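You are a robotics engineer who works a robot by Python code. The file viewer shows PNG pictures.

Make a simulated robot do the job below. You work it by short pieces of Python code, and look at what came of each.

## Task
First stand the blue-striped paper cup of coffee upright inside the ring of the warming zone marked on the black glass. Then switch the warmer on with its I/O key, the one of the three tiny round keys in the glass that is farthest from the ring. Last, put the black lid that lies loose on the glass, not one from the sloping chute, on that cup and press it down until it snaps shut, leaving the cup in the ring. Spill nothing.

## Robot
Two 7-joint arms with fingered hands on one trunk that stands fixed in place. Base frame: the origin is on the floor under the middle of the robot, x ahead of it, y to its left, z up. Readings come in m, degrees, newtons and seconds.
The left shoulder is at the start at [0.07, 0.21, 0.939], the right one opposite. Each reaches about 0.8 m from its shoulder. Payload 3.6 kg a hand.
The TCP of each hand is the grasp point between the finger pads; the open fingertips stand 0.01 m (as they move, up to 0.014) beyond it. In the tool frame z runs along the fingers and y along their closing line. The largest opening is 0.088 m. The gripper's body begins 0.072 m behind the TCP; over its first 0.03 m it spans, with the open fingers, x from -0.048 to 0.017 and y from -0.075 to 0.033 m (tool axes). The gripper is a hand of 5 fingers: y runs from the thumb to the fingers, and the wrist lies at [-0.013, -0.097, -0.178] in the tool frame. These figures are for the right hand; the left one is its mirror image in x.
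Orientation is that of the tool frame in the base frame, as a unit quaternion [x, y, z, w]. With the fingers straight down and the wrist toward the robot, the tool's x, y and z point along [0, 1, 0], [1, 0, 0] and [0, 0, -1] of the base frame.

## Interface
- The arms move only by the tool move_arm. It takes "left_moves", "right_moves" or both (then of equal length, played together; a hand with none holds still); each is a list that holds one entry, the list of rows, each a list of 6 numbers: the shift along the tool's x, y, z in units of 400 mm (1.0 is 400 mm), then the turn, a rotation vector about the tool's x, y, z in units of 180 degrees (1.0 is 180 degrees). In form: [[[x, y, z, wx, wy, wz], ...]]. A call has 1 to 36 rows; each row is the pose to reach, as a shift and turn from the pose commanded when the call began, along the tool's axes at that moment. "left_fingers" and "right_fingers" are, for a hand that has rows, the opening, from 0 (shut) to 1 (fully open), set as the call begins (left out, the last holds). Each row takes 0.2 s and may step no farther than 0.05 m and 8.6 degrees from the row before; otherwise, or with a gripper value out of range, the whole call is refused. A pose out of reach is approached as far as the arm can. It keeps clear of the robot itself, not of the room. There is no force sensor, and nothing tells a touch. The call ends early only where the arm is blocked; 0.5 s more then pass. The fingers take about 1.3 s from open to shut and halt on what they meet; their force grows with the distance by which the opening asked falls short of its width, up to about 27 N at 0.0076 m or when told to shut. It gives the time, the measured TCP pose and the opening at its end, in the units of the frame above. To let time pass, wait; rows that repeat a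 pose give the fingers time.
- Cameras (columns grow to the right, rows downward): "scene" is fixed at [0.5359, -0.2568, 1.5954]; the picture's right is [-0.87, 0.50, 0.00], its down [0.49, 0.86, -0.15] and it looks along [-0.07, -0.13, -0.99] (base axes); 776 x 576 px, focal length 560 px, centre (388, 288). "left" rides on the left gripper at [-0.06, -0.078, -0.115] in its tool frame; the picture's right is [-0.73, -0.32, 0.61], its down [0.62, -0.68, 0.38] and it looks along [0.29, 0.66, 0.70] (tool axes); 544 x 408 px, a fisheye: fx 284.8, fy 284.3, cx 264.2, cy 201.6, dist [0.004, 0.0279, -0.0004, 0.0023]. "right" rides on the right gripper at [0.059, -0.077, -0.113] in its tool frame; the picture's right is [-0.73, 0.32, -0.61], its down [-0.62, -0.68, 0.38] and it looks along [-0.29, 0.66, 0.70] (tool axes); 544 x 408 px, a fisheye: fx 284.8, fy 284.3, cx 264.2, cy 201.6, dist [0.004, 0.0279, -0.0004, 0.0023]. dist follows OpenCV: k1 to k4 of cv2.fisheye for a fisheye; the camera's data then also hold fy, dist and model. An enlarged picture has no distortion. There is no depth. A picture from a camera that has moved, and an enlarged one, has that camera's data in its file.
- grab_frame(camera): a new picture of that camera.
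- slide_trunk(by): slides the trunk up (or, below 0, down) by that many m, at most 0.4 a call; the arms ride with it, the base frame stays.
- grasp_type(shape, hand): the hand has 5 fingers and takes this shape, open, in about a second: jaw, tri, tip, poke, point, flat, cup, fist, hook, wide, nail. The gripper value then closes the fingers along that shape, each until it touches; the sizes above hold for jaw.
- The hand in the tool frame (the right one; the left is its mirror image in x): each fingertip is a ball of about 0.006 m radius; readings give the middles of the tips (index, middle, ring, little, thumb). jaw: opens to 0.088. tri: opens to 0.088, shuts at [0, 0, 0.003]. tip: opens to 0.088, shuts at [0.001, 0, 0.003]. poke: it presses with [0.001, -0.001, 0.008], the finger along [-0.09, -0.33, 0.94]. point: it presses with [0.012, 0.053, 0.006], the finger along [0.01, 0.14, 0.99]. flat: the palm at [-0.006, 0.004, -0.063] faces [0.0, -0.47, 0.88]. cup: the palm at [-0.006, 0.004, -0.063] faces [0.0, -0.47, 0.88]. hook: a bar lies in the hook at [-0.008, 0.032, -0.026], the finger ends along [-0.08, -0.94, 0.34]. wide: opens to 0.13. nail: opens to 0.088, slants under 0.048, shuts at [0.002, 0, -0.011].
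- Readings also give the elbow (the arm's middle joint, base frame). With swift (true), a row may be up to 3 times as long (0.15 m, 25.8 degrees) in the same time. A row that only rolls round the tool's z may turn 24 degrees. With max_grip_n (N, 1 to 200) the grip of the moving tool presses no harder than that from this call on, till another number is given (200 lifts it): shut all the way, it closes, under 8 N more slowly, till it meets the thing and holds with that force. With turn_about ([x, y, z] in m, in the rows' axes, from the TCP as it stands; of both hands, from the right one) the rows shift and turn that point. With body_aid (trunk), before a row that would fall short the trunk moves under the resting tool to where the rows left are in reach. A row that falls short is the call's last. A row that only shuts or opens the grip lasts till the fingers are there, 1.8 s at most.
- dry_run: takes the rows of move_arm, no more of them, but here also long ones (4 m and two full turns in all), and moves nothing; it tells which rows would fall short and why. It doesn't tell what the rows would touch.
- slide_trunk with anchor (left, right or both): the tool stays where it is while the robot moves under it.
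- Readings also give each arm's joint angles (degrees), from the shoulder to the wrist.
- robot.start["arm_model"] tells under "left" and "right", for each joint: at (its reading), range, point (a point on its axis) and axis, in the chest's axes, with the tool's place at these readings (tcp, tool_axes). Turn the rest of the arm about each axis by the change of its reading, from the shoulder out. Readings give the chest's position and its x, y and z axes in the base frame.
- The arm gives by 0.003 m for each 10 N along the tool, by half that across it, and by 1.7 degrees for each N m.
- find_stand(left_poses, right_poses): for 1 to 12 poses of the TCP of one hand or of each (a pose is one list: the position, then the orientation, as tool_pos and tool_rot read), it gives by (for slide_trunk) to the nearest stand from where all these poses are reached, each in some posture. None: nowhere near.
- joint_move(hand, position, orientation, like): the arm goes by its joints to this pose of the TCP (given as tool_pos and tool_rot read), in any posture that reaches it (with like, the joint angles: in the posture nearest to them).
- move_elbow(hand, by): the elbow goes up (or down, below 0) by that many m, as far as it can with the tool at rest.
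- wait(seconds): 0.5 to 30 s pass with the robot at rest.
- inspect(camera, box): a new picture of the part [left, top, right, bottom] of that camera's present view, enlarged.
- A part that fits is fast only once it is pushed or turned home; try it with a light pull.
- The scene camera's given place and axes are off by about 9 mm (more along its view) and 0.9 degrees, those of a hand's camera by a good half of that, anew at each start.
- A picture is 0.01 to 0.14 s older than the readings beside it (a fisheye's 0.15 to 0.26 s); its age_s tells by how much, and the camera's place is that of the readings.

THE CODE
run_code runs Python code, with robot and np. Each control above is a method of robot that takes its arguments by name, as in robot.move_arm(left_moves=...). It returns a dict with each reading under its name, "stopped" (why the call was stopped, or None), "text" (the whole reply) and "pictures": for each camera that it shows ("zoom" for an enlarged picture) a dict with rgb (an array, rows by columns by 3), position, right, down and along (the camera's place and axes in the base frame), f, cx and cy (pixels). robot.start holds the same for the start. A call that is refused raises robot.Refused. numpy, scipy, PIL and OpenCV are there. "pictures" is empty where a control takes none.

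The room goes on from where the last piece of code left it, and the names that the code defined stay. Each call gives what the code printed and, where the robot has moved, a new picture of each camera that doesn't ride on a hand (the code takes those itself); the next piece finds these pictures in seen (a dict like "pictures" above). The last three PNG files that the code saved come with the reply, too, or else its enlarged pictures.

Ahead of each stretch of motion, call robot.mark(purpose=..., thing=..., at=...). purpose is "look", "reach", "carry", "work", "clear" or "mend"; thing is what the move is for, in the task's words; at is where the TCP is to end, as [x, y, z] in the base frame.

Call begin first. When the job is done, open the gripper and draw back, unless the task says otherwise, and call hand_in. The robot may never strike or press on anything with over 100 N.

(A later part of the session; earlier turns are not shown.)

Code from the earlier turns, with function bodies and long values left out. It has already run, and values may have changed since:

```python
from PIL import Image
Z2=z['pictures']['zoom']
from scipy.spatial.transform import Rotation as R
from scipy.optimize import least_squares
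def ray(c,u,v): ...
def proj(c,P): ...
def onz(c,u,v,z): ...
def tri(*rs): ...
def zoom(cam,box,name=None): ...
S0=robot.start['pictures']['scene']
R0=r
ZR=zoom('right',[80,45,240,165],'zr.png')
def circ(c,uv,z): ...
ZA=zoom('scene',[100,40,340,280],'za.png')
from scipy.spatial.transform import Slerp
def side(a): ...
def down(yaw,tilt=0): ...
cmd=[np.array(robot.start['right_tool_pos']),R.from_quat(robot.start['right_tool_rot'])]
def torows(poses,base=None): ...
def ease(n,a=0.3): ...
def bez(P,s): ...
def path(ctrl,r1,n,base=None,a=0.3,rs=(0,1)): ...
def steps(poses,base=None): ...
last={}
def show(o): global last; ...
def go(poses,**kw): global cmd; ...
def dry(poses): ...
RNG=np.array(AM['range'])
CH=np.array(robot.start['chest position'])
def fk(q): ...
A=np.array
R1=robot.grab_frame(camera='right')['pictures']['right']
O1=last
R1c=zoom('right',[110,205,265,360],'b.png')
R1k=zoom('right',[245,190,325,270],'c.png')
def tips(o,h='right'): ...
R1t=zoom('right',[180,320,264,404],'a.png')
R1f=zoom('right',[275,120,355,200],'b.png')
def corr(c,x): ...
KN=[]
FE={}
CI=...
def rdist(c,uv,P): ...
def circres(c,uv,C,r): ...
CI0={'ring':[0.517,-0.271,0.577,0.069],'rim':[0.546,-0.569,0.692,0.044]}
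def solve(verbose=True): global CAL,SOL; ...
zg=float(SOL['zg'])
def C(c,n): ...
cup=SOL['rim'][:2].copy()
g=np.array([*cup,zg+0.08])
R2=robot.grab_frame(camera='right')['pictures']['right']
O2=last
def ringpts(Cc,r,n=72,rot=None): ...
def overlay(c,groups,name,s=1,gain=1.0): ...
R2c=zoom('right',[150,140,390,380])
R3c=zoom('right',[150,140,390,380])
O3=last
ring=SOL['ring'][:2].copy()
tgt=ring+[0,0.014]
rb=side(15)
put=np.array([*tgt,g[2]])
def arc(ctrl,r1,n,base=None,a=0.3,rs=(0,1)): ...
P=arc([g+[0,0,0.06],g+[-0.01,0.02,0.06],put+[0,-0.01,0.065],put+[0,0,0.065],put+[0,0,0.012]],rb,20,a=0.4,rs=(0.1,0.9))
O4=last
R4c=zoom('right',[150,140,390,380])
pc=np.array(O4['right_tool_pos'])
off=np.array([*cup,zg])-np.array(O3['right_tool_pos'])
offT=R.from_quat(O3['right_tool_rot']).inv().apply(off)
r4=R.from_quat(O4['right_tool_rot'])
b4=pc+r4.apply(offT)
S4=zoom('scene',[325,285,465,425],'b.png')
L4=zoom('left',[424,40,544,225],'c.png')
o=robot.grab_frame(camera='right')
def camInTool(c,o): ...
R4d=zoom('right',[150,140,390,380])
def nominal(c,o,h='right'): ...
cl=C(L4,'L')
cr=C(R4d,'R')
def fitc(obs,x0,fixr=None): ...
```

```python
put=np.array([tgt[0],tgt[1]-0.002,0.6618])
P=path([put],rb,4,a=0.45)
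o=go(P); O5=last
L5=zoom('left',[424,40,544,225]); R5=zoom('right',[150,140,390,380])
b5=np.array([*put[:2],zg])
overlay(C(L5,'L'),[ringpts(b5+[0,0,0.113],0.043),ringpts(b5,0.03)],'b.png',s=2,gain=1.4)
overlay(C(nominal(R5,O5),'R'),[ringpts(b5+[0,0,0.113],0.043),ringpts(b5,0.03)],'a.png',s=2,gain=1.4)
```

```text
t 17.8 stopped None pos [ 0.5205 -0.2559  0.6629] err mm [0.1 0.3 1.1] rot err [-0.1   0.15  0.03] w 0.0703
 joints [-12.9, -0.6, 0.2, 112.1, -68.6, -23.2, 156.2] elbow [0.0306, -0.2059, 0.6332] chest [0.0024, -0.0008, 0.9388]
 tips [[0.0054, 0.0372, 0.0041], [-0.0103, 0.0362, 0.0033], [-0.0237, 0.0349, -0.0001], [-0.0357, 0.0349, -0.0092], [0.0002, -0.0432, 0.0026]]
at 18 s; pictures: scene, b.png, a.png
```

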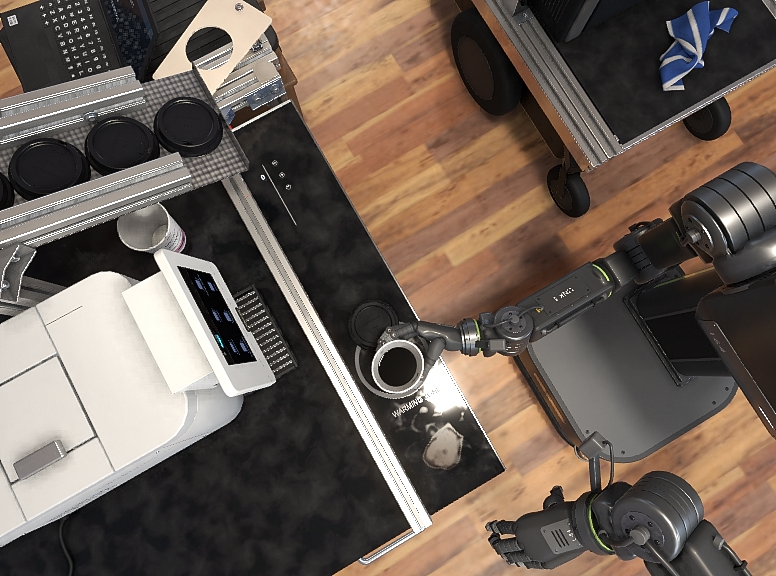

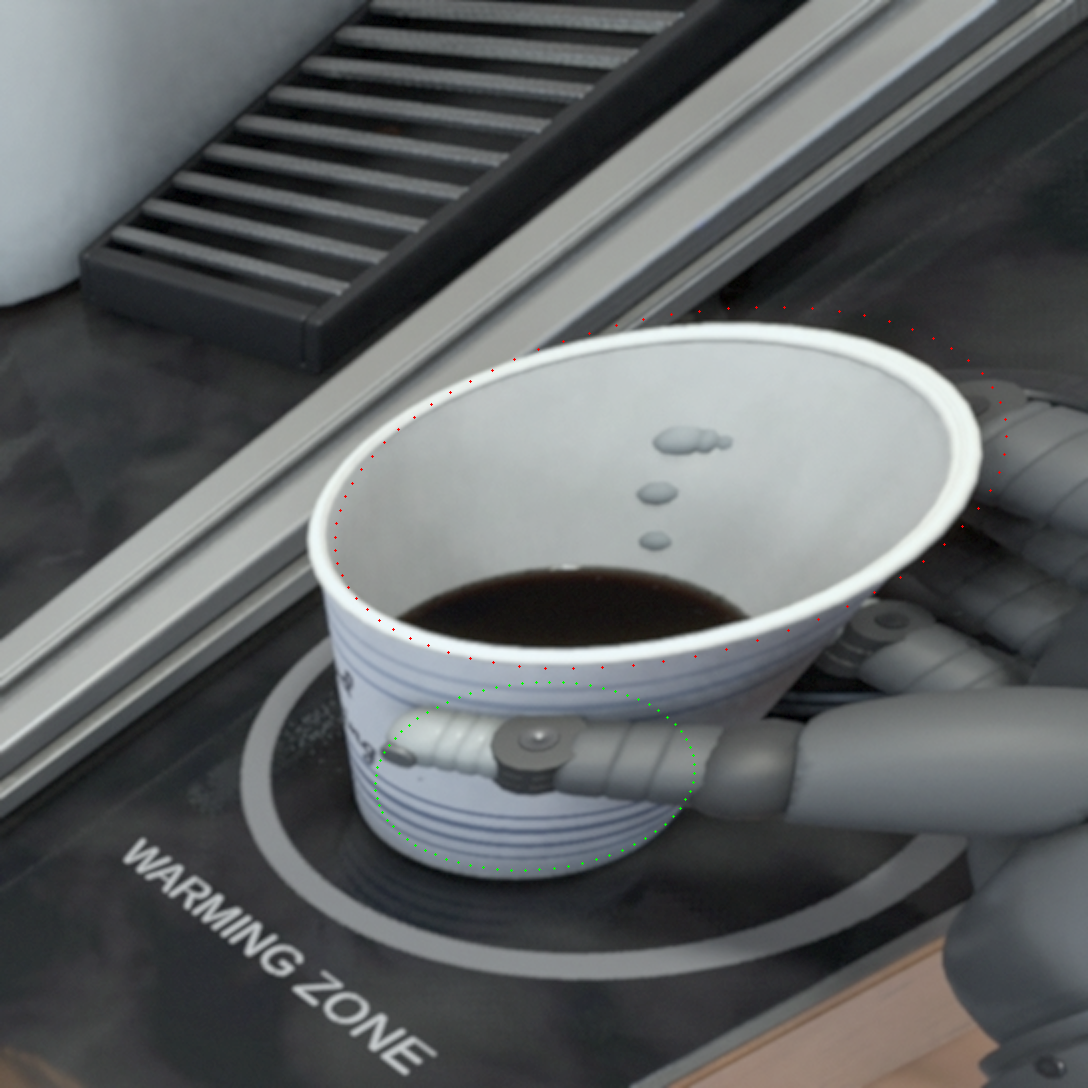

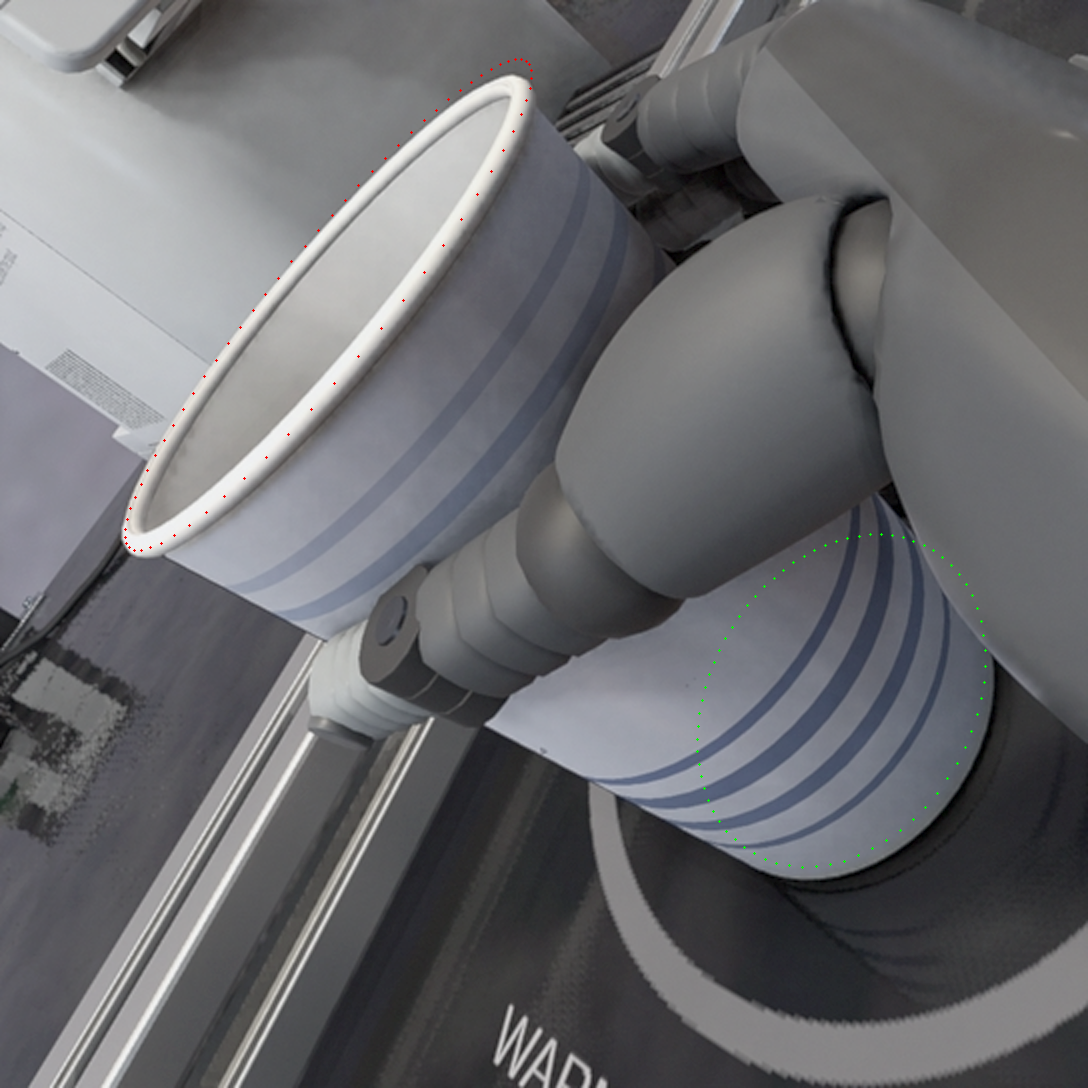

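```python
cZA=C(ZA,'S'); cR1=C(R1,'R'); cR2=C(R2,'R')
print('chute near bottom',tri(ray(cZA,455,312),ray(cR2,75,67.5)))
print('chute near top',tri(ray(cZA,457,293),ray(cR2,61,45.5)))
print('chute far top',tri(ray(cZA,321,50),ray(cR2,184.5,9),ray(cR1,150,79.5)))
print('chute far bottom',tri(ray(cZA,323,72),ray(cR2,193.5,22),ray(cR1,157,91.5)))
SK=zoom('scene',[245,150,315,230],'a.png')
for h in (0,0.02,0.03,0.04): print(h,[onz(C(Z2,'S'),*uv,zg+h).round(4) for uv in [(0,30),(322,576),(0,152),(240,576)]])
key=SOL['IO'].copy()
rk=down(-45,18)
prek=key+np.array([-0.012,0.012,0.05])
back=cmd[0]-0.09*rb.apply([0,0,1])
P=[tuple(cmd)]*3+arc([back,back+[-0.04,-0.0,0.02],back+[-0.02,-0.1,0.03],prek+[-0.06,0.08,0.04],prek],rk,21,a=0.22,rs=(0.15,1)); print(steps(P))
def handpts(o,extra=()):
    T=np.array(o); return np.vstack([T,*extra]) if extra else T
WIDE=np.array(O2['right_fingertips'])
cupxy=np.array([0.521,-0.253])
for p,r in P:
    Q=p+r.apply(np.vstack([WIDE,[[0,-0.06,-0.04],[0,0.07,-0.04],[0.059,-0.077,-0.113]]]))
    print(p.round(3),'cup',(np.linalg.norm(Q[:,:2]-cupxy,axis=1).min()-0.041-0.006).round(3),'minz',(Q[:,2].min()-zg).round(3),'maxx',Q[:,0].max().round(3))
dry(P)
```

```text
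chute near bottom (array([ 0.57177023, -0.60535471,  0.82879746]), [0.0006636692825934261, 0.0006636692825933426])
chute near top (array([ 0.56489554, -0.60627938,  0.84764465]), [0.0012175219531532489, 0.0012175219531532734])
chute far top (array([ 0.56536413, -0.78364349,  0.8489341 ]), [0.001670702184505017, 0.0015198682980076305, 0.00035036816816723577])
chute far bottom (array([ 0.57162784, -0.7827743 ,  0.82992228]), [0.0018564556210161557, 0.0006266838576403522, 0.00129114099621815])
0 [array([ 0.6074, -0.4597,  0.5817]), array([ 0.6001, -0.1796,  0.5817]), array([ 0.6336, -0.4114,  0.5817]), array([ 0.6311, -0.1973,  0.5817])]
0.02 [array([ 0.606 , -0.4557,  0.6017]), array([ 0.5989, -0.181 ,  0.6017]), array([ 0.6317, -0.4083,  0.6017]), array([ 0.6292, -0.1983,  0.6017])]
0.03 [array([ 0.6053, -0.4537,  0.6117]), array([ 0.5983, -0.1817,  0.6117]), array([ 0.6308, -0.4068,  0.6117]), array([ 0.6283, -0.1989,  0.6117])]
0.04 [array([ 0.6046, -0.4517,  0.6217]), array([ 0.5976, -0.1824,  0.6217]), array([ 0.6298, -0.4052,  0.6217]), array([ 0.6274, -0.1994,  0.6217])]
(np.float64(0.031540281364139465), np.float64(6.509088384814217))
[ 0.52  -0.256  0.662] cup 0.023 minz 0.041 maxx 0.528
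[ 0.52  -0.256  0.662] cup 0.023 minz 0.041 maxx 0.528
[ 0.52  -0.256  0.662] cup 0.023 minz 0.041 maxx 0.528
[ 0.517 -0.257  0.662] cup 0.024 minz 0.041 maxx 0.525
[ 0.507 -0.26   0.662] cup 0.027 minz 0.041 maxx 0.515
[ 0.491 -0.264  0.663] cup 0.035 minz 0.042 maxx 0.498
[ 0.468 -0.272  0.665] cup 0.049 minz 0.044 maxx 0.476
[ 0.443 -0.287  0.67 ] cup 0.066 minz 0.05 maxx 0.451
[ 0.428 -0.314  0.674] cup 0.078 minz 0.061 maxx 0.437
[ 0.423 -0.345  0.677] cup 0.086 minz 0.071 maxx 0.434
[ 0.424 -0.377  0.678] cup 0.097 minz 0.079 maxx 0.437
[ 0.428 -0.408  0.678] cup 0.111 minz 0.086 maxx 0.443
[ 0.433 -0.439  0.677] cup 0.129 minz 0.087 maxx 0.451
[ 0.439 -0.47   0.675] cup 0.15 minz 0.084 maxx 0.46
[ 0.446 -0.501  0.672] cup 0.173 minz 0.081 maxx 0.471
[ 0.454 -0.531  0.669] cup 0.193 minz 0.077 maxx 0.482
[ 0.463 -0.561  0.665] cup 0.205 minz 0.072 maxx 0.494
[ 0.472 -0.591  0.66 ] cup 0.218 minz 0.067 maxx 0.507
[ 0.483 -0.62   0.654] cup 0.233 minz 0.062 maxx 0.521
[ 0.494 -0.647  0.648] cup 0.248 minz 0.055 maxx 0.536
[ 0.504 -0.668  0.641] cup 0.261 minz 0.049 maxx 0.548
[ 0.512 -0.682  0.636] cup 0.27 minz 0.045 maxx 0.558
[ 0.517 -0.69   0.633] cup 0.275 minz 0.041 maxx 0.565
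[ 0.519 -0.693  0.632] cup 0.277 minz 0.04 maxx 0.567
right hand would fall short: row 24 (row 24: joint 1 at its end (1 is at the shoulder); short by 0.005 m and 1.0 degrees; another posture of the arm reaches the last pose; with body_aid the robot looks for a place from which the rows are in reach)
right fingertips at the last pose, as now bent (base frame): [[0.549, -0.714, 0.64], [0.538, -0.724, 0.641], [0.527, -0.732, 0.644], [0.516, -0.739, 0.653], [0.491, -0.663, 0.616]]
at 18 s; pictures: scene, a.png
```

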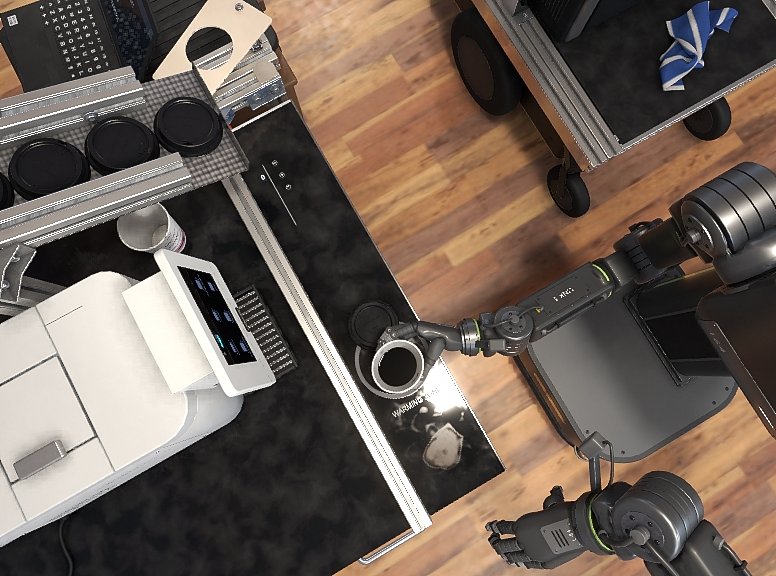

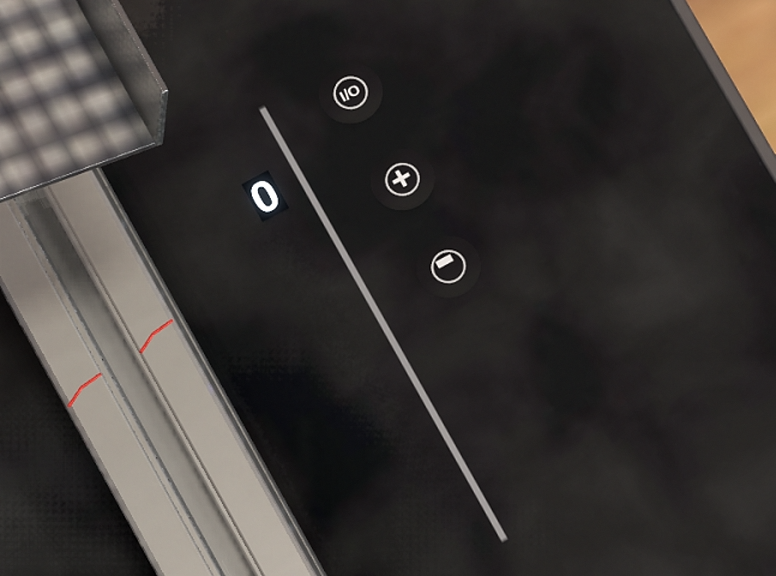

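```python
def ik(q,p,r,w=None,it=30):
    q=q.copy(); w=np.ones(7) if w is None else w
    for _ in range(it):
        p1,r1,_p=fk(q); e=np.r_[p-CH-p1,(r*r1.inv()).as_rotvec()*0.3]
        if np.linalg.norm(e)<1e-5: break
        J=np.zeros((6,7))
        for i in range(7):
            d=q.copy(); d[i]+=0.01; p2,r2,_p=fk(d); J[:,i]=np.r_[p2-p1,(r2*r1.inv()).as_rotvec()*0.3]/np.radians(0.01)
        Jw=J/w; dq=Jw.T@np.linalg.solve(Jw@Jw.T+1e-4*np.eye(6),e)/w
        q=np.clip(q+np.degrees(dq),RNG[:,0],RNG[:,1])
    return q,np.linalg.norm(e)
def simul(P,every=3):
    q=np.array(last['right_joint angles'])
    for i,(p,r) in enumerate(P):
        q,e=ik(q,p,r)
        if i%every==0 or i==len(P)-1: print(i,q.round(0),round(e,4),(fk(q)[2][3]+CH).round(2))
simul(P)
def drytxt(P): return robot.dry_run(right_moves=[[list(map(float,x)) for x in torows(P)]])['text'].split('\n')[0]
for yaw,tilt,rs in [(-45,25,(0.15,1)),(-45,18,(0.1,0.6)),(-45,18,(0.4,1)),(-55,18,(0.15,1)),(-55,25,(0.15,1)),(-35,25,(0.15,1)),(-45,30,(0.15,1))]:
    rk=down(yaw,tilt)
    P=arc([back,back+[-0.04,-0.0,0.02],back+[-0.02,-0.1,0.03],prek+[-0.06,0.08,0.04],prek],rk,21,a=0.22,rs=rs)+[(key+[0,0,0.003],rk)]
    print(yaw,tilt,rs,drytxt(P))
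```

```text
0 [-13.  -1.   0. 111. -70. -23. 157.] 0.0 [ 0.03 -0.2   0.63]
3 [-14.  -1.   1. 112. -70. -23. 157.] 0.0 [ 0.03 -0.21  0.63]
6 [-23.  -0.   3. 120. -70. -21. 160.] 0.0 [-0.02 -0.21  0.65]
9 [-35.  24.   8. 131. -43. -33. 145.] 0.0 [-0.06 -0.34  0.69]
12 [-43.  50.  20. 126. -20. -39. 138.] 0.0 [-0.04 -0.45  0.78]
15 [-55.  70.  31. 112.  -3. -37. 128.] 0.0 [ 0.01 -0.5   0.87]
18 [-63.  88.  34.  91.  12. -31. 115.] 0.0 [ 0.09 -0.52  0.92]
21 [-66. 111.  16.  69.  18. -20. 125.] 0.0105 [ 0.19 -0.49  0.96]
23 [-66. 119.   7.  64.  14. -17. 139.] 0.0377 [ 0.22 -0.48  0.98]
-45 25 (0.15, 1) right hand would fall short: row 20, 21, 22 (row 20: joint 1 at its end (1 is at the shoulder); short by 0.004 m and 1.0 degrees; another posture of the arm reaches the last pose; with body_aid the robot looks for a place from which the rows are in reach)
-45 18 (0.1, 0.6) right hand would fall short: row 20, 21, 22 (row 20: joint 1 at its end (1 is at the shoulder); short by 0.004 m and 0.0 degrees; another posture of the arm reaches the last pose; with body_aid the robot looks for a place from which the rows are in reach)
-45 18 (0.4, 1) right hand would fall short: row 21, 22 (row 21: joint 1 at its end (1 is at the shoulder); short by 0.006 m and 1.0 degrees; another posture of the arm reaches the last pose; with body_aid the robot looks for a place from which the rows are in reach)
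-55 18 (0.15, 1) right hand would fall short: row 20, 21, 22 (row 20: joint 1 at its end (1 is at the shoulder); short by 0.004 m and 1.0 degrees; another posture of the arm reaches the last pose; with body_aid the robot looks for a place from which the rows are in reach)
-55 25 (0.15, 1) every row is in reach
-35 25 (0.15, 1) right hand would fall short: row 20, 21, 22 (row 20: joint 1, 7 at its end (1 is at the shoulder); short by 0.005 m and 1.0 degrees; another posture of the arm reaches the last pose; with body_aid the robot looks for a place from which the rows are in reach)
-45 30 (0.15, 1) every row is in reach
at 18 s; pictures: scene
```

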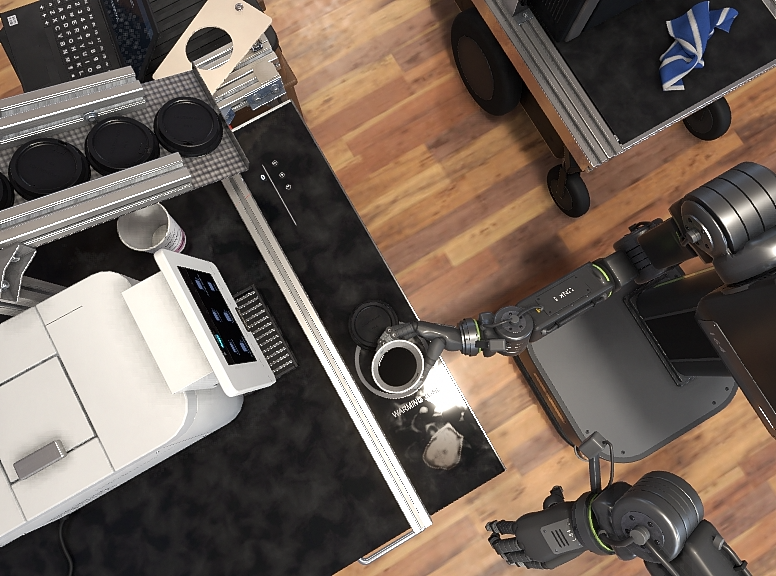

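```python
def sols(p,r,n=40,seed=0):
    rng=np.random.default_rng(seed); out=[]
    for _ in range(n):
        q=RNG[:,0]+(RNG[:,1]-RNG[:,0])*rng.uniform(0.1,0.9,7); q,e=ik(q,p,r,it=60)
        if e<1e-4: out.append((fk(q)[2][3]+CH,q))
    out.sort(key=lambda x:x[0][2])
    for e,q in out: print(e.round(2),q.round(0))
rk=down(-45,18)
sols(prek,rk,30)
def path2(ctrl,rmid,r1,n,smid,s0=0.1,a=0.22):
    P=arc(ctrl,r1,n,a=a); sl=Slerp([0,s0,smid,1.0001],R.concatenate([cmd[1],cmd[1],rmid,r1]))
    return [(p,sl(s)) for (p,_),s in zip(P,ease(n,a))]
for rm,sm in [(side(-10),0.5),(side(0),0.5),(side(-25),0.5)]:
    P=path2([back,back+[-0.02,-0.0,0.02],back+[0.0,-0.1,0.02],prek+[-0.05,0.08,0.04],prek],rm,rk,26,sm)
    print(steps(P),drytxt(P+[(key+[0,0,0.003],rk)])); simul(P,5)
```

```text
[ 0.17 -0.43  0.75] [ 19.  44.  19.  64.  17. -46.  19.]
[ 0.33 -0.32  0.82] [ 65.  15.  93.  64. -22. -43. -58.]
[ 0.34 -0.32  0.84] [ 71.  16. 101.  64. -26. -41. -66.]
[ 0.14 -0.49  0.84] [ 25.  71. -33.  64.  31. -34.  58.]
[ 0.35 -0.32  0.86] [ 75.  17. 106.  64. 153.  39. 109.]
[ 0.16 -0.5   0.89] [ 54.  77. -78.  64.  33. -29.  75.]
[ 0.35 -0.34  0.9 ] [ 84.  20. 119.  64. -32. -34. -87.]
[ 0.16 -0.5   0.9 ] [ 67.  77. -96.  64.  33. -27.  81.]
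[ 0.34 -0.35  0.91] [ 88.  22. 125.  64. 148.  32.  87.]
[ 0.19 -0.49  0.94] [ 101.   71. -147.   64.   28.  -21.  106.]
[ 0.33 -0.38  0.95] [ 97.  30. 139.  64. 148.  25.  66.]
[ 0.31 -0.4   0.96] [ 101.   35.  147.   64.  -30.  -22. -127.]
[ 0.31 -0.4   0.96] [ 101.   35.  147.   64.  -30.  -22. -127.]
(np.float64(0.024809017616489414), np.float64(9.443718605278006)) every row is in reach
0 [-13.  -1.   1. 112. -70. -23. 157.] 0.0 [ 0.03 -0.2   0.63]
5 [-26.  -2.   5. 122. -72. -21. 161.] 0.0 [-0.03 -0.2   0.65]
10 [-21.   1.  16. 119. -66. -29. 161.] 0.0 [-0.01 -0.23  0.64]
15 [-22.  33.  19. 110. -31. -39. 134.] 0.0 [ 0.   -0.39  0.7 ]
20 [-11.  78.  -8.  84.  10. -34. 106.] 0.0 [ 0.09 -0.51  0.87]
25 [ 24.  70. -32.  64.  31. -34.  58.] 0.0 [ 0.14 -0.49  0.84]
(np.float64(0.024809017616489414), np.float64(9.181988128793158)) every row is in reach
0 [-13.  -1.   1. 112. -70. -23. 157.] 0.0 [ 0.03 -0.2   0.63]
5 [-26.  -1.   5. 122. -71. -21. 161.] 0.0 [-0.04 -0.21  0.65]
10 [-25.   8.  17. 119. -59. -24. 162.] 0.0 [-0.03 -0.26  0.65]
15 [-29.  45.  18. 109. -28. -35. 146.] 0.0 [-0.01 -0.43  0.74]
20 [ -8.  82. -15.  84.  12. -30. 110.] 0.0 [ 0.09 -0.51  0.89]
25 [ 25.  71. -33.  64.  31. -34.  59.] 0.0 [ 0.14 -0.5   0.85]
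(np.float64(0.024809017616489414), np.float64(9.96639005637061)) every row is in reach
0 [-13.  -1.   1. 112. -70. -23. 157.] 0.0 [ 0.03 -0.2   0.63]
5 [-25.  -4.   5. 122. -75. -22. 162.] 0.0 [-0.03 -0.19  0.65]
10 [-15.  -8.  16. 117. -78. -35. 162.] 0.0 [ 0.02 -0.18  0.64]
15 [-11.  15.  24. 109. -42. -40. 121.] 0.0 [ 0.04 -0.3   0.65]
20 [-10.  63.   7.  86.   7. -40.  88.] 0.0 [ 0.08 -0.49  0.8 ]
25 [ 20.  67. -22.  64.  30. -36.  52.] 0.0 [ 0.14 -0.49  0.83]
at 18 s; pictures: scene
```

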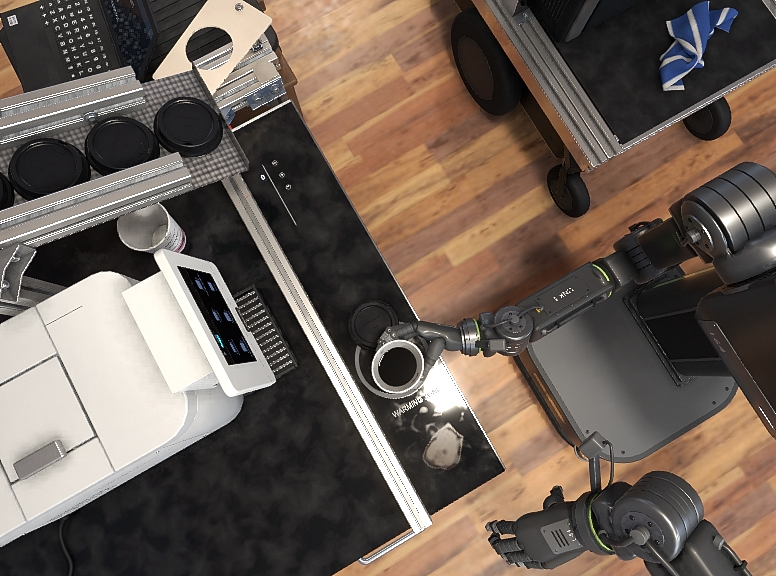

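```python
P=path2([back,back+[-0.02,-0.0,0.02],back+[0.0,-0.1,0.02],prek+[-0.05,0.08,0.04],prek],side(-22),rk,27,0.43,s0=0.12,a=0.2)
print(steps(P))
cl_=[];mz=[]
for p,r in P:
    Q=p+r.apply(np.vstack([WIDE,[[0,-0.06,-0.04],[0,0.07,-0.04],[0.059,-0.077,-0.113],[-0.048,0,-0.08]]]))
    cl_.append(np.linalg.norm(Q[:,:2]-cupxy,axis=1).min()-0.041-0.006); mz.append(Q[:,2].min()-zg)
print(np.round(cl_,3),np.round(mz,3))
t=drytxt(P+[(key+[0,0,0.003],rk),(prek,rk),(A([0.52,-0.37,0.67]),down(0)),(A([0.52,-0.34,0.59]),down(0)),(A([0.52,-0.37,0.73]),down(0)),(A([0.52,-0.254,0.73]),down(0))]); print(t)
if steps(P)[1]<8.55 and min(cl_)>0.012 and t.startswith('every'):
    robot.mark(purpose='clear',thing='blue-striped paper cup of coffee',at=[float(x) for x in back])
    o=go([tuple(cmd)],right_fingers=1.0)
    S6=zoom('scene',[325,285,465,425],'a.png')
```

```text
(np.float64(0.02329296069860376), np.float64(8.112807292583252))
[0.023 0.025 0.029 0.037 0.048 0.055 0.054 0.05  0.047 0.049 0.056 0.069 0.089 0.109 0.131 0.15  0.163 0.177 0.192 0.208 0.224 0.24  0.254 0.264
 0.271 0.275 0.277] [0.032 0.032 0.032 0.033 0.035 0.039 0.042 0.044 0.045 0.045 0.045 0.044 0.052 0.06  0.068 0.071 0.066 0.062 0.058 0.055 0.052 0.049 0.046 0.044
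 0.042 0.041 0.04 ]
every row is in reach
t 19.4 stopped None pos [ 0.5204 -0.256   0.6628] err mm [-0.   0.2  1. ] rot err [-0.02  0.16 -0.05] w 0.1295
 joints [-12.9, -0.6, 0.2, 112.1, -68.6, -23.3, 156.1] elbow [0.0306, -0.2059, 0.6332] chest [0.0016, -0.0015, 0.9389]
 tips [[0.0051, 0.0707, -0.0125], [-0.0095, 0.0707, -0.0123], [-0.0225, 0.0708, -0.0141], [-0.0375, 0.0652, -0.0309], [0.0, -0.071, -0.0125]]
at 19 s; pictures: scene, a.png
```

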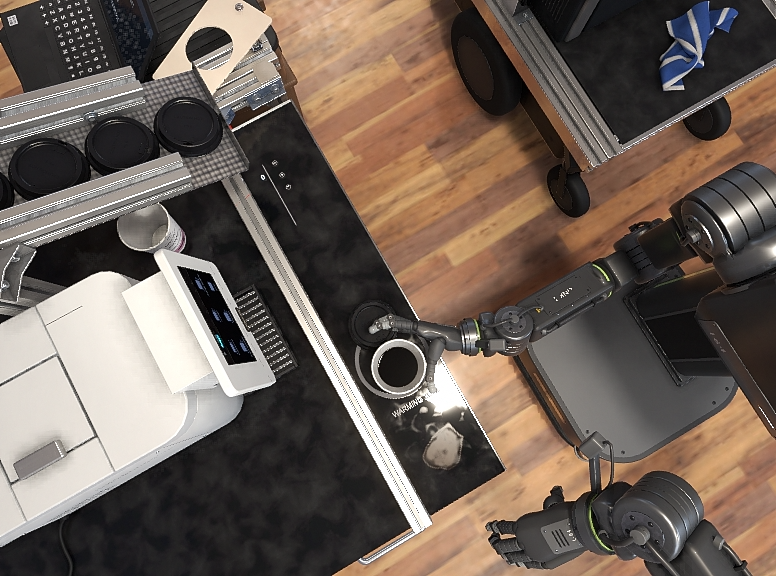

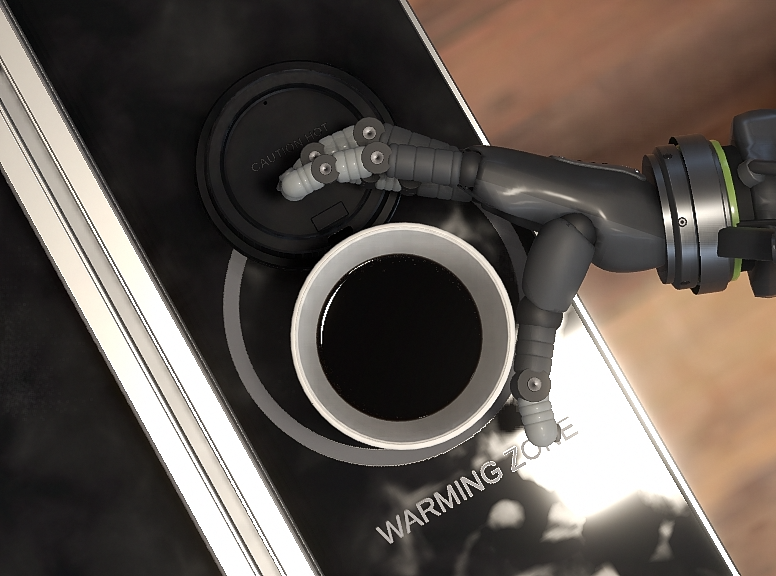

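```python
O6=last; R6=zoom('right',[150,140,390,380]); R6b=zoom('right',[250,290,400,408])
robot.mark(purpose='reach',thing='I/O key of the warmer',at=[float(x) for x in key+[0,0,0.008]])
o=go(P)
if not o['stopped']:
    o=robot.grasp_type(shape='poke',hand='right'); show(o)
O7=last
R7=robot.grab_frame(camera='right')['pictures']['right']; Image.fromarray(R7['rgb']).resize((1088,816),Image.LANCZOS).save('a.png')
S7=zoom('scene',[235,120,345,230],'b.png')
```

```text
t 25.3 stopped None pos [ 0.5216 -0.6928  0.6315] err mm [ 2.5 -0.1 -0.1] rot err [-0.13  0.11  0.27] w 0.1299
 joints [21.9, 69.1, -26.2, 64.0, 30.6, -35.6, 54.6] elbow [0.1402, -0.4925, 0.8354] chest [0.0028, -0.0019, 0.9402]
 tips [[0.0051, 0.0707, -0.0125], [-0.0095, 0.0707, -0.0123], [-0.0225, 0.0708, -0.0141], [-0.0384, 0.0656, -0.0321], [0.0, -0.071, -0.0125]]
t 26.9 stopped None pos [ 0.5215 -0.6929  0.6315] err mm [ 2.4 -0.2 -0.1] rot err [-0.21  0.06  0.11] w 0.0001
 joints [21.9, 69.1, -26.1, 64.0, 30.4, -35.6, 54.7] elbow [0.1402, -0.4925, 0.8354] chest [0.0027, -0.0019, 0.9402]
 tips [[0.0026, 0.0039, 0.0041], [-0.0081, -0.003, -0.0375], [-0.0216, -0.0054, -0.041], [-0.0327, -0.007, -0.0472], [0.0095, -0.0004, -0.0313]]
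at 27 s; pictures: scene, a.png, b.png
```

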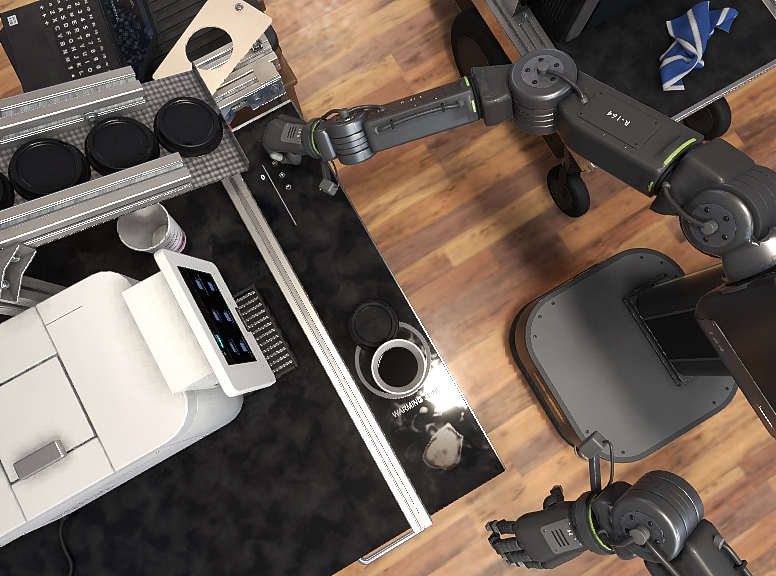

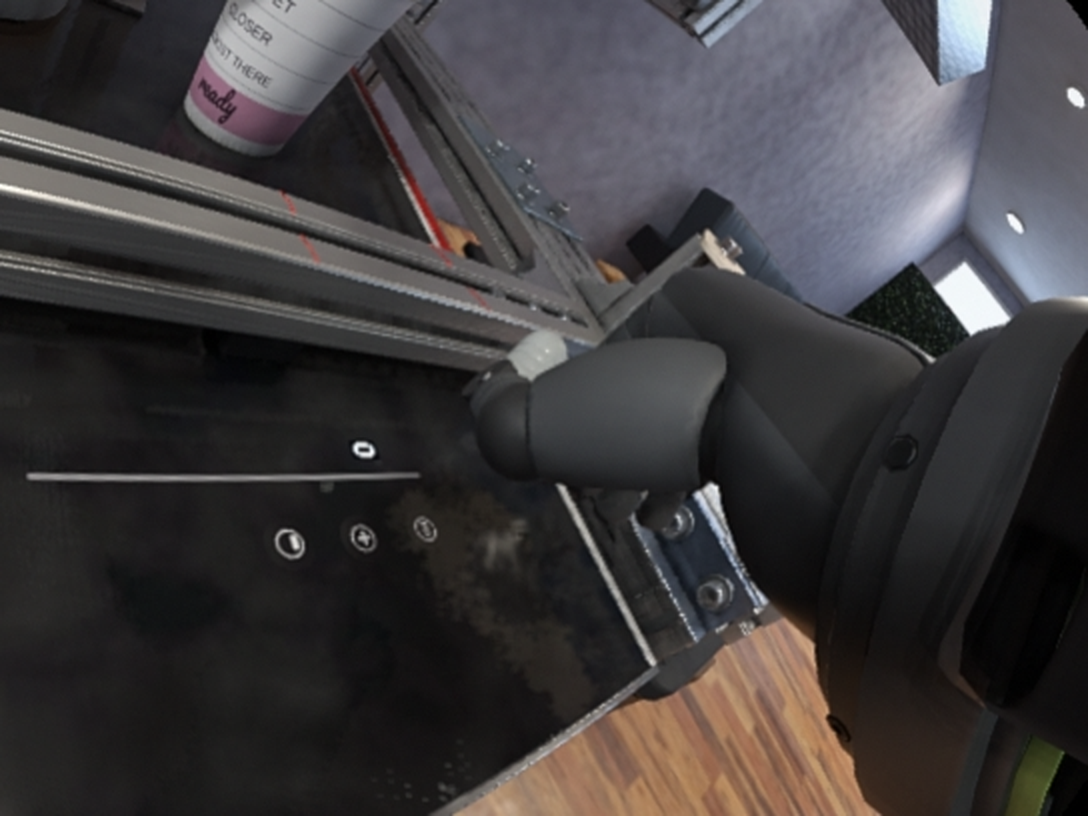

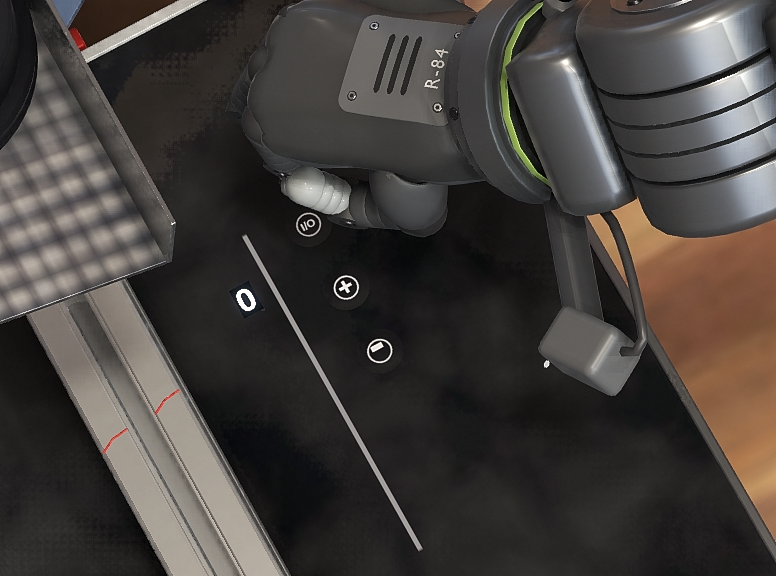

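```python
R7k=zoom('right',[120,195,250,300],'a.png')
Image.fromarray(R6b['rgb']).save('b.png'); Image.fromarray(R6['rgb']).resize((1088,1088),Image.LANCZOS).save('c.png')
print(camInTool(R7k,O7),camInTool(R6,O6))
for c in (R7k,nominal(R7k,O7)): print(proj(C(c,'R'),np.array([SOL[k] for k in ('IO','plus','disp','line')])))
```

```text
(array([ 0.0585, -0.0761, -0.1132]), array([-0.2877,  0.6582,  0.6958]), array([-0.7269,  0.323 , -0.6061])) (array([ 0.0596, -0.0747, -0.1123]), array([-0.2887,  0.6544,  0.6988]), array([-0.725 ,  0.3273, -0.6059]))
[[407.43872522 325.31139583]
 [285.95057955 347.334305  ]
 [291.06709721 176.36649238]
 [396.76339436 221.47703813]]
[[410.64304734 320.39115447]
 [289.76964922 342.16375543]
 [294.28515509 171.4267426 ]
 [399.70589744 216.69625764]]
at 27 s; pictures: a.png, b.png, c.png
```

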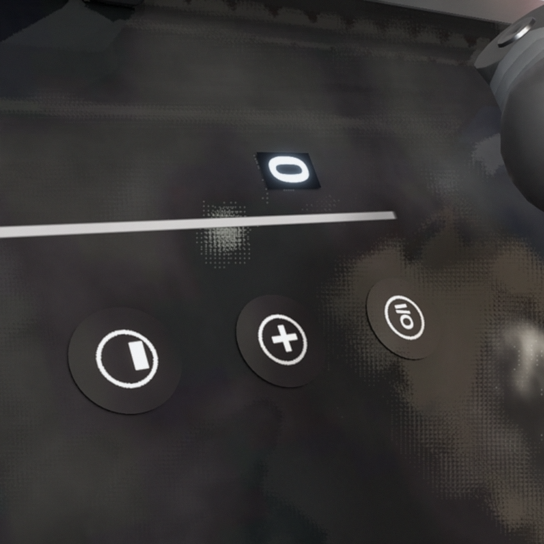

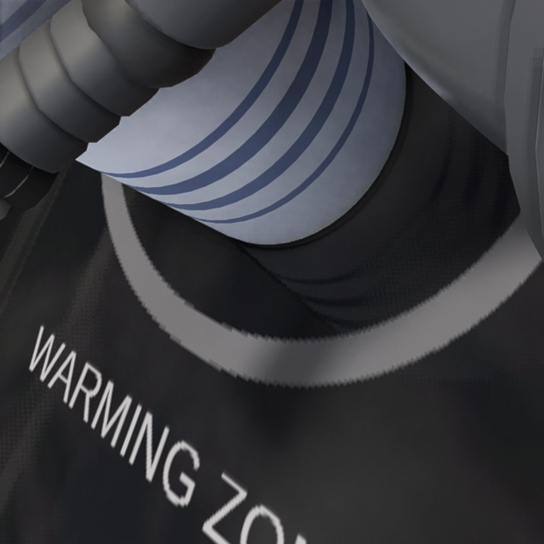

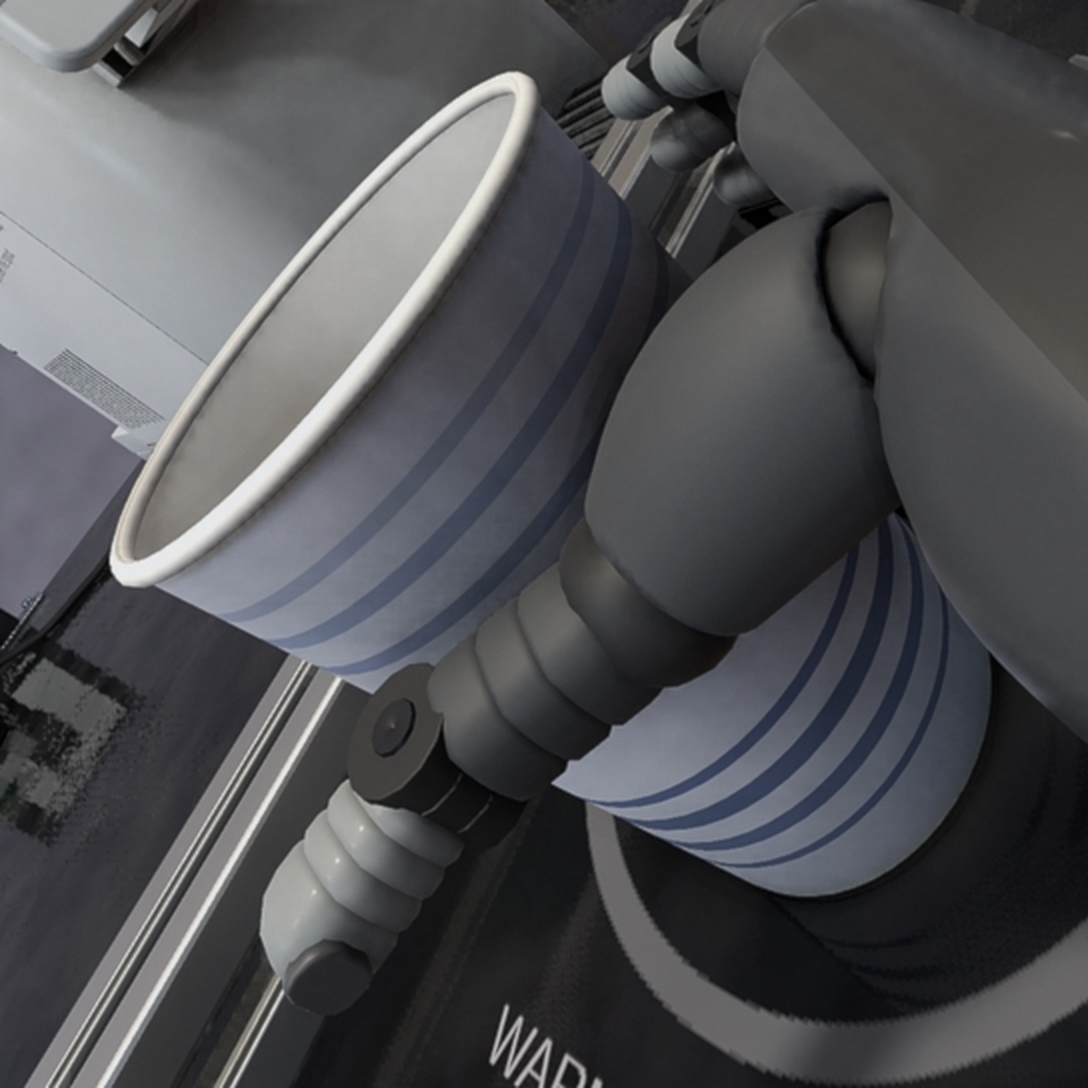

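```python
N7=nominal(R7k,O7); N6b=nominal(R6b,O6); N6=nominal(R6,O6)
# use the fixed nominal mount for all right camera pictures
ZRn=nominal(ZR,robot.start); R1kn=nominal(R1k,O1); R1cn=nominal(R1c,O1)
rep={id(ZR):ZRn,id(R1k):R1kn,id(R1c):R1cn,id(R1t):nominal(R1t,O1),id(R1f):nominal(R1f,O1)}
for D in (FE,CI):
    for k in D: D[k]=[(a,b,rep.get(id(c),c),d) for a,b,c,d in D[k]]
KN=[(a,('r1' if a=='R' and False else b),rep.get(id(c),c),d,e,f) for a,b,c,d,e,f in KN]
for k,uv in {'IO':(404,317),'plus':(283,339),'disp':(288,169),'line':(395,215)}.items(): FE[k].append(('R','r7',N7,uv))
FE['Wtl'].append(('R','r6',N6b,(42,326)))
CI['ring'].append(('R','r6',N6b,[(103,190),(130,285),(200,358),(310,387),(430,357),(520,285)]))
CI['rim'].append(('R','r2',nominal(R2c,O2),[(521/2,61/2),(120/2,557/2)]))
CI['rim2']=[('S',None,S6,[(290,337),(516,337),(403,223),(403,451)]),('R','r6',N6,[(524/2,72/2),(116/2,580/2)])]
CI0['rim2']=[0.52,-0.253,0.695,0.0445]
solve()
```

```text
res R [ 0.8  1.  -2.9 -0.4 -0.1  0.5]
  res L [-0.1 -1.   0.7  0.6  1.6 -0.3]
  res ringL [-0.3 -0.1 -0.5  1.9  0.1]
  res ringR [ 0.6 -0.5 -0.3 -0.1 -0.2  1.6]
S [ 0.0007 -0.0003 -0.0115 -0.0031 -0.0022 -0.0016] +- [3.7 3.4 1.9 3.5 4.  2.2]
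R [ 0.003   0.0041 -0.0145 -0.0025 -0.0007  0.0031] +- [0.8 0.9 1.2 3.4 3.2 3.6]
L [-0.0005 -0.0041  0.0036  0.0036  0.0098 -0.0016] +- [1.2 1.2 1.9 5.3 5.9 3.2]
l0 [ 0.0001 -0.0001 -0.0001  0.0004  0.0008 -0.0002] +- [0.5 0.5 0.5 2.  2.2 1.9]
r0 [-0.     -0.0001 -0.      0.0011 -0.0002  0.0001] +- [0.5 0.5 0.5 2.1 1.8 1.9]
r1 [-0.      0.0002  0.     -0.0013 -0.0001  0.0001] +- [0.5 0.5 0.5 2.  1.7 2. ]
r2 [ 0.0001 -0.0003  0.      0.0007  0.0002 -0.0001] +- [0.5 0.5 0.5 2.1 1.9 2. ]
r6 [ 0.      0.0002 -0.0002 -0.0004 -0.      0.0001] +- [0.5 0.5 0.5 1.9 1.9 1.9]
r7 [ 0.0002  0.0001  0.     -0.0003  0.0006 -0.0002] +- [0.5 0.5 0.5 1.9 2.  2. ]
zg 0.5798 +- 1.2
Wtl [ 0.57   -0.185   0.5798] +- [1.3 0.8 1.3]
Etr [ 0.4717 -0.1849  0.5797] +- [1.2 0.9 1.3]
Ebr [ 0.4721 -0.1761  0.5799] +- [1.2 0.9 1.3]
hole [ 0.5206 -0.3027  0.5991] +- [1.1 0.7 1.4]
IO [ 0.5318 -0.7049  0.5796] +- [0.9 1.5 1.4]
plus [ 0.5312 -0.677   0.5798] +- [0.9 1.3 1.4]
disp [ 0.5651 -0.6906  0.5798] +- [1.  1.4 1.2]
line [ 0.554  -0.7126  0.5798] +- [0.9 1.5 1.2]
ring [ 0.5205 -0.268   0.5797  0.0695] +- [1.1 0.7 1.2 0.2]
rim [ 0.5497 -0.5691  0.6937  0.0445] +- [0.8 0.9 1.  0.3]
rim2 [ 0.5201 -0.2519  0.6928  0.0444] +- [0.9 0.7 1.2 0.3]
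at 27 s; pictures: none, as the robot has not moved
```

```python
zg=float(SOL['zg']); key=SOL['IO'].copy(); key[2]=zg+0.0003
tipT=np.array(O7['right_fingertips'][0])
bias=np.array(O7['right_tool_pos'])-cmd[0]; bias[0]=0.002
press=key+[0,0,0.006-0.003]-rk.apply(tipT)-bias
print(press,bias)
robot.mark(purpose='work',thing='I/O key of the warmer',at=[float(x) for x in press+bias])
top=press+[0,0,0.02]
P=[(cmd[0]+0.25*(top-cmd[0]),rk),(cmd[0]+0.7*(top-cmd[0])+[0,0,0.002],rk),(top,rk),(press+[0,0,0.011],rk),(press+[0,0,0.005],rk),(press+[0,0,0.0015],rk),(press,rk)]
print(drytxt(P))
o=go(P); O8=last
print(tips(O8)[0]-key)
R8=zoom('right',[170,140,330,270],'a.png')
S8=zoom('scene',[235,130,325,220],'b.png')
```

```text
[ 0.52443407 -0.70303675  0.58585349] [ 0.002      -0.00017385 -0.00008299]
every row is in reach
t 29.0 stopped None pos [ 0.5244 -0.7032  0.5888] err mm [-0.  -0.2  2.9] rot err [-0.16 -0.06  0.12] w 0.0001
 joints [26.1, 61.8, -27.7, 51.7, 28.8, -28.6, 49.5] elbow [0.1604, -0.4731, 0.8096] chest [0.0026, -0.0015, 0.9403]
 tips [[0.0017, -0.0004, 0.002], [-0.0075, -0.0028, -0.0397], [-0.0207, -0.0064, -0.0453], [-0.0307, -0.0068, -0.0519], [0.0049, -0.0031, -0.0355]]
[-0.00602099  0.00272194  0.00669653]
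at 29 s; pictures: scene, a.png, b.png
```

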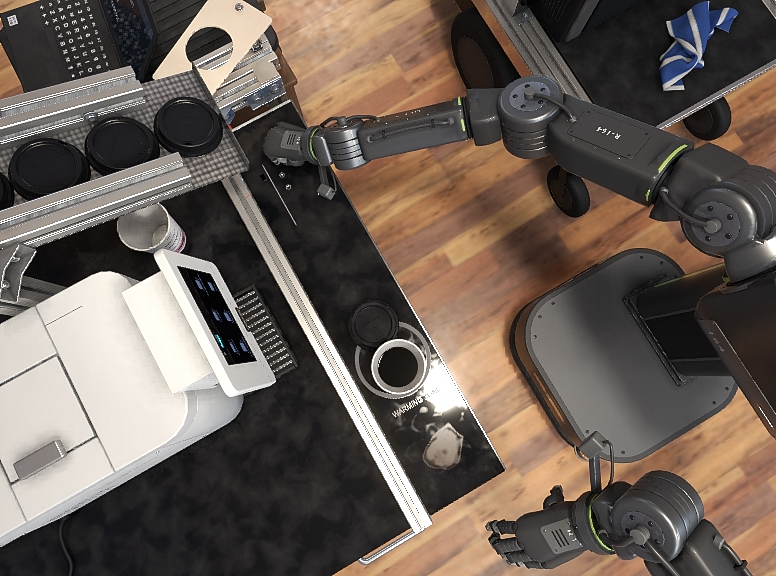

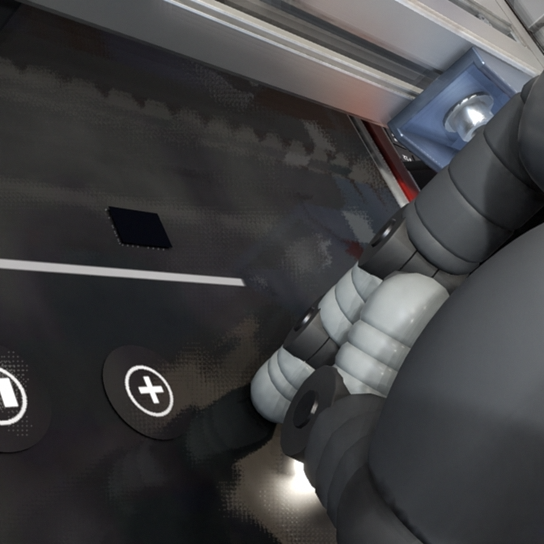

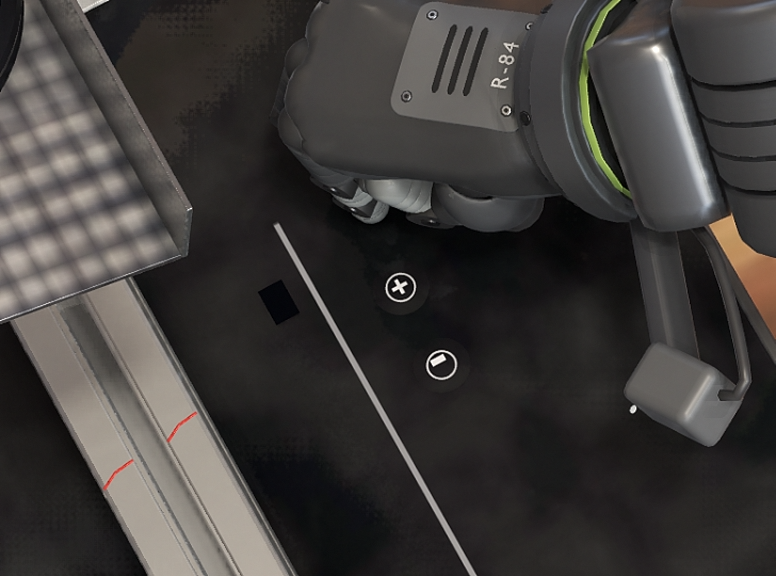

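```python
Sn=robot.grab_frame(camera='scene')['pictures']['scene']
d=np.abs(Sn['rgb'].astype(int)-S0['rgb'].astype(int)).max(2)
Image.fromarray(np.clip(d*3,0,255).astype(np.uint8)).save('a.png')
S8r=zoom('scene',[325,285,465,425],'b.png')
R8w=robot.grab_frame(camera='right')['pictures']['right']; Image.fromarray(R8w['rgb']).resize((1088,816),Image.LANCZOS).save('c.png')
print(proj(C(nominal(R8,O8),'R'),np.array([key,SOL['plus'],tips(O8)[0]])))
```

```text
[[258.14420989 381.50971866]
 [143.46069325 392.60909066]
 [286.61660181 392.26023352]]
at 29 s; pictures: a.png, b.png, c.png
```

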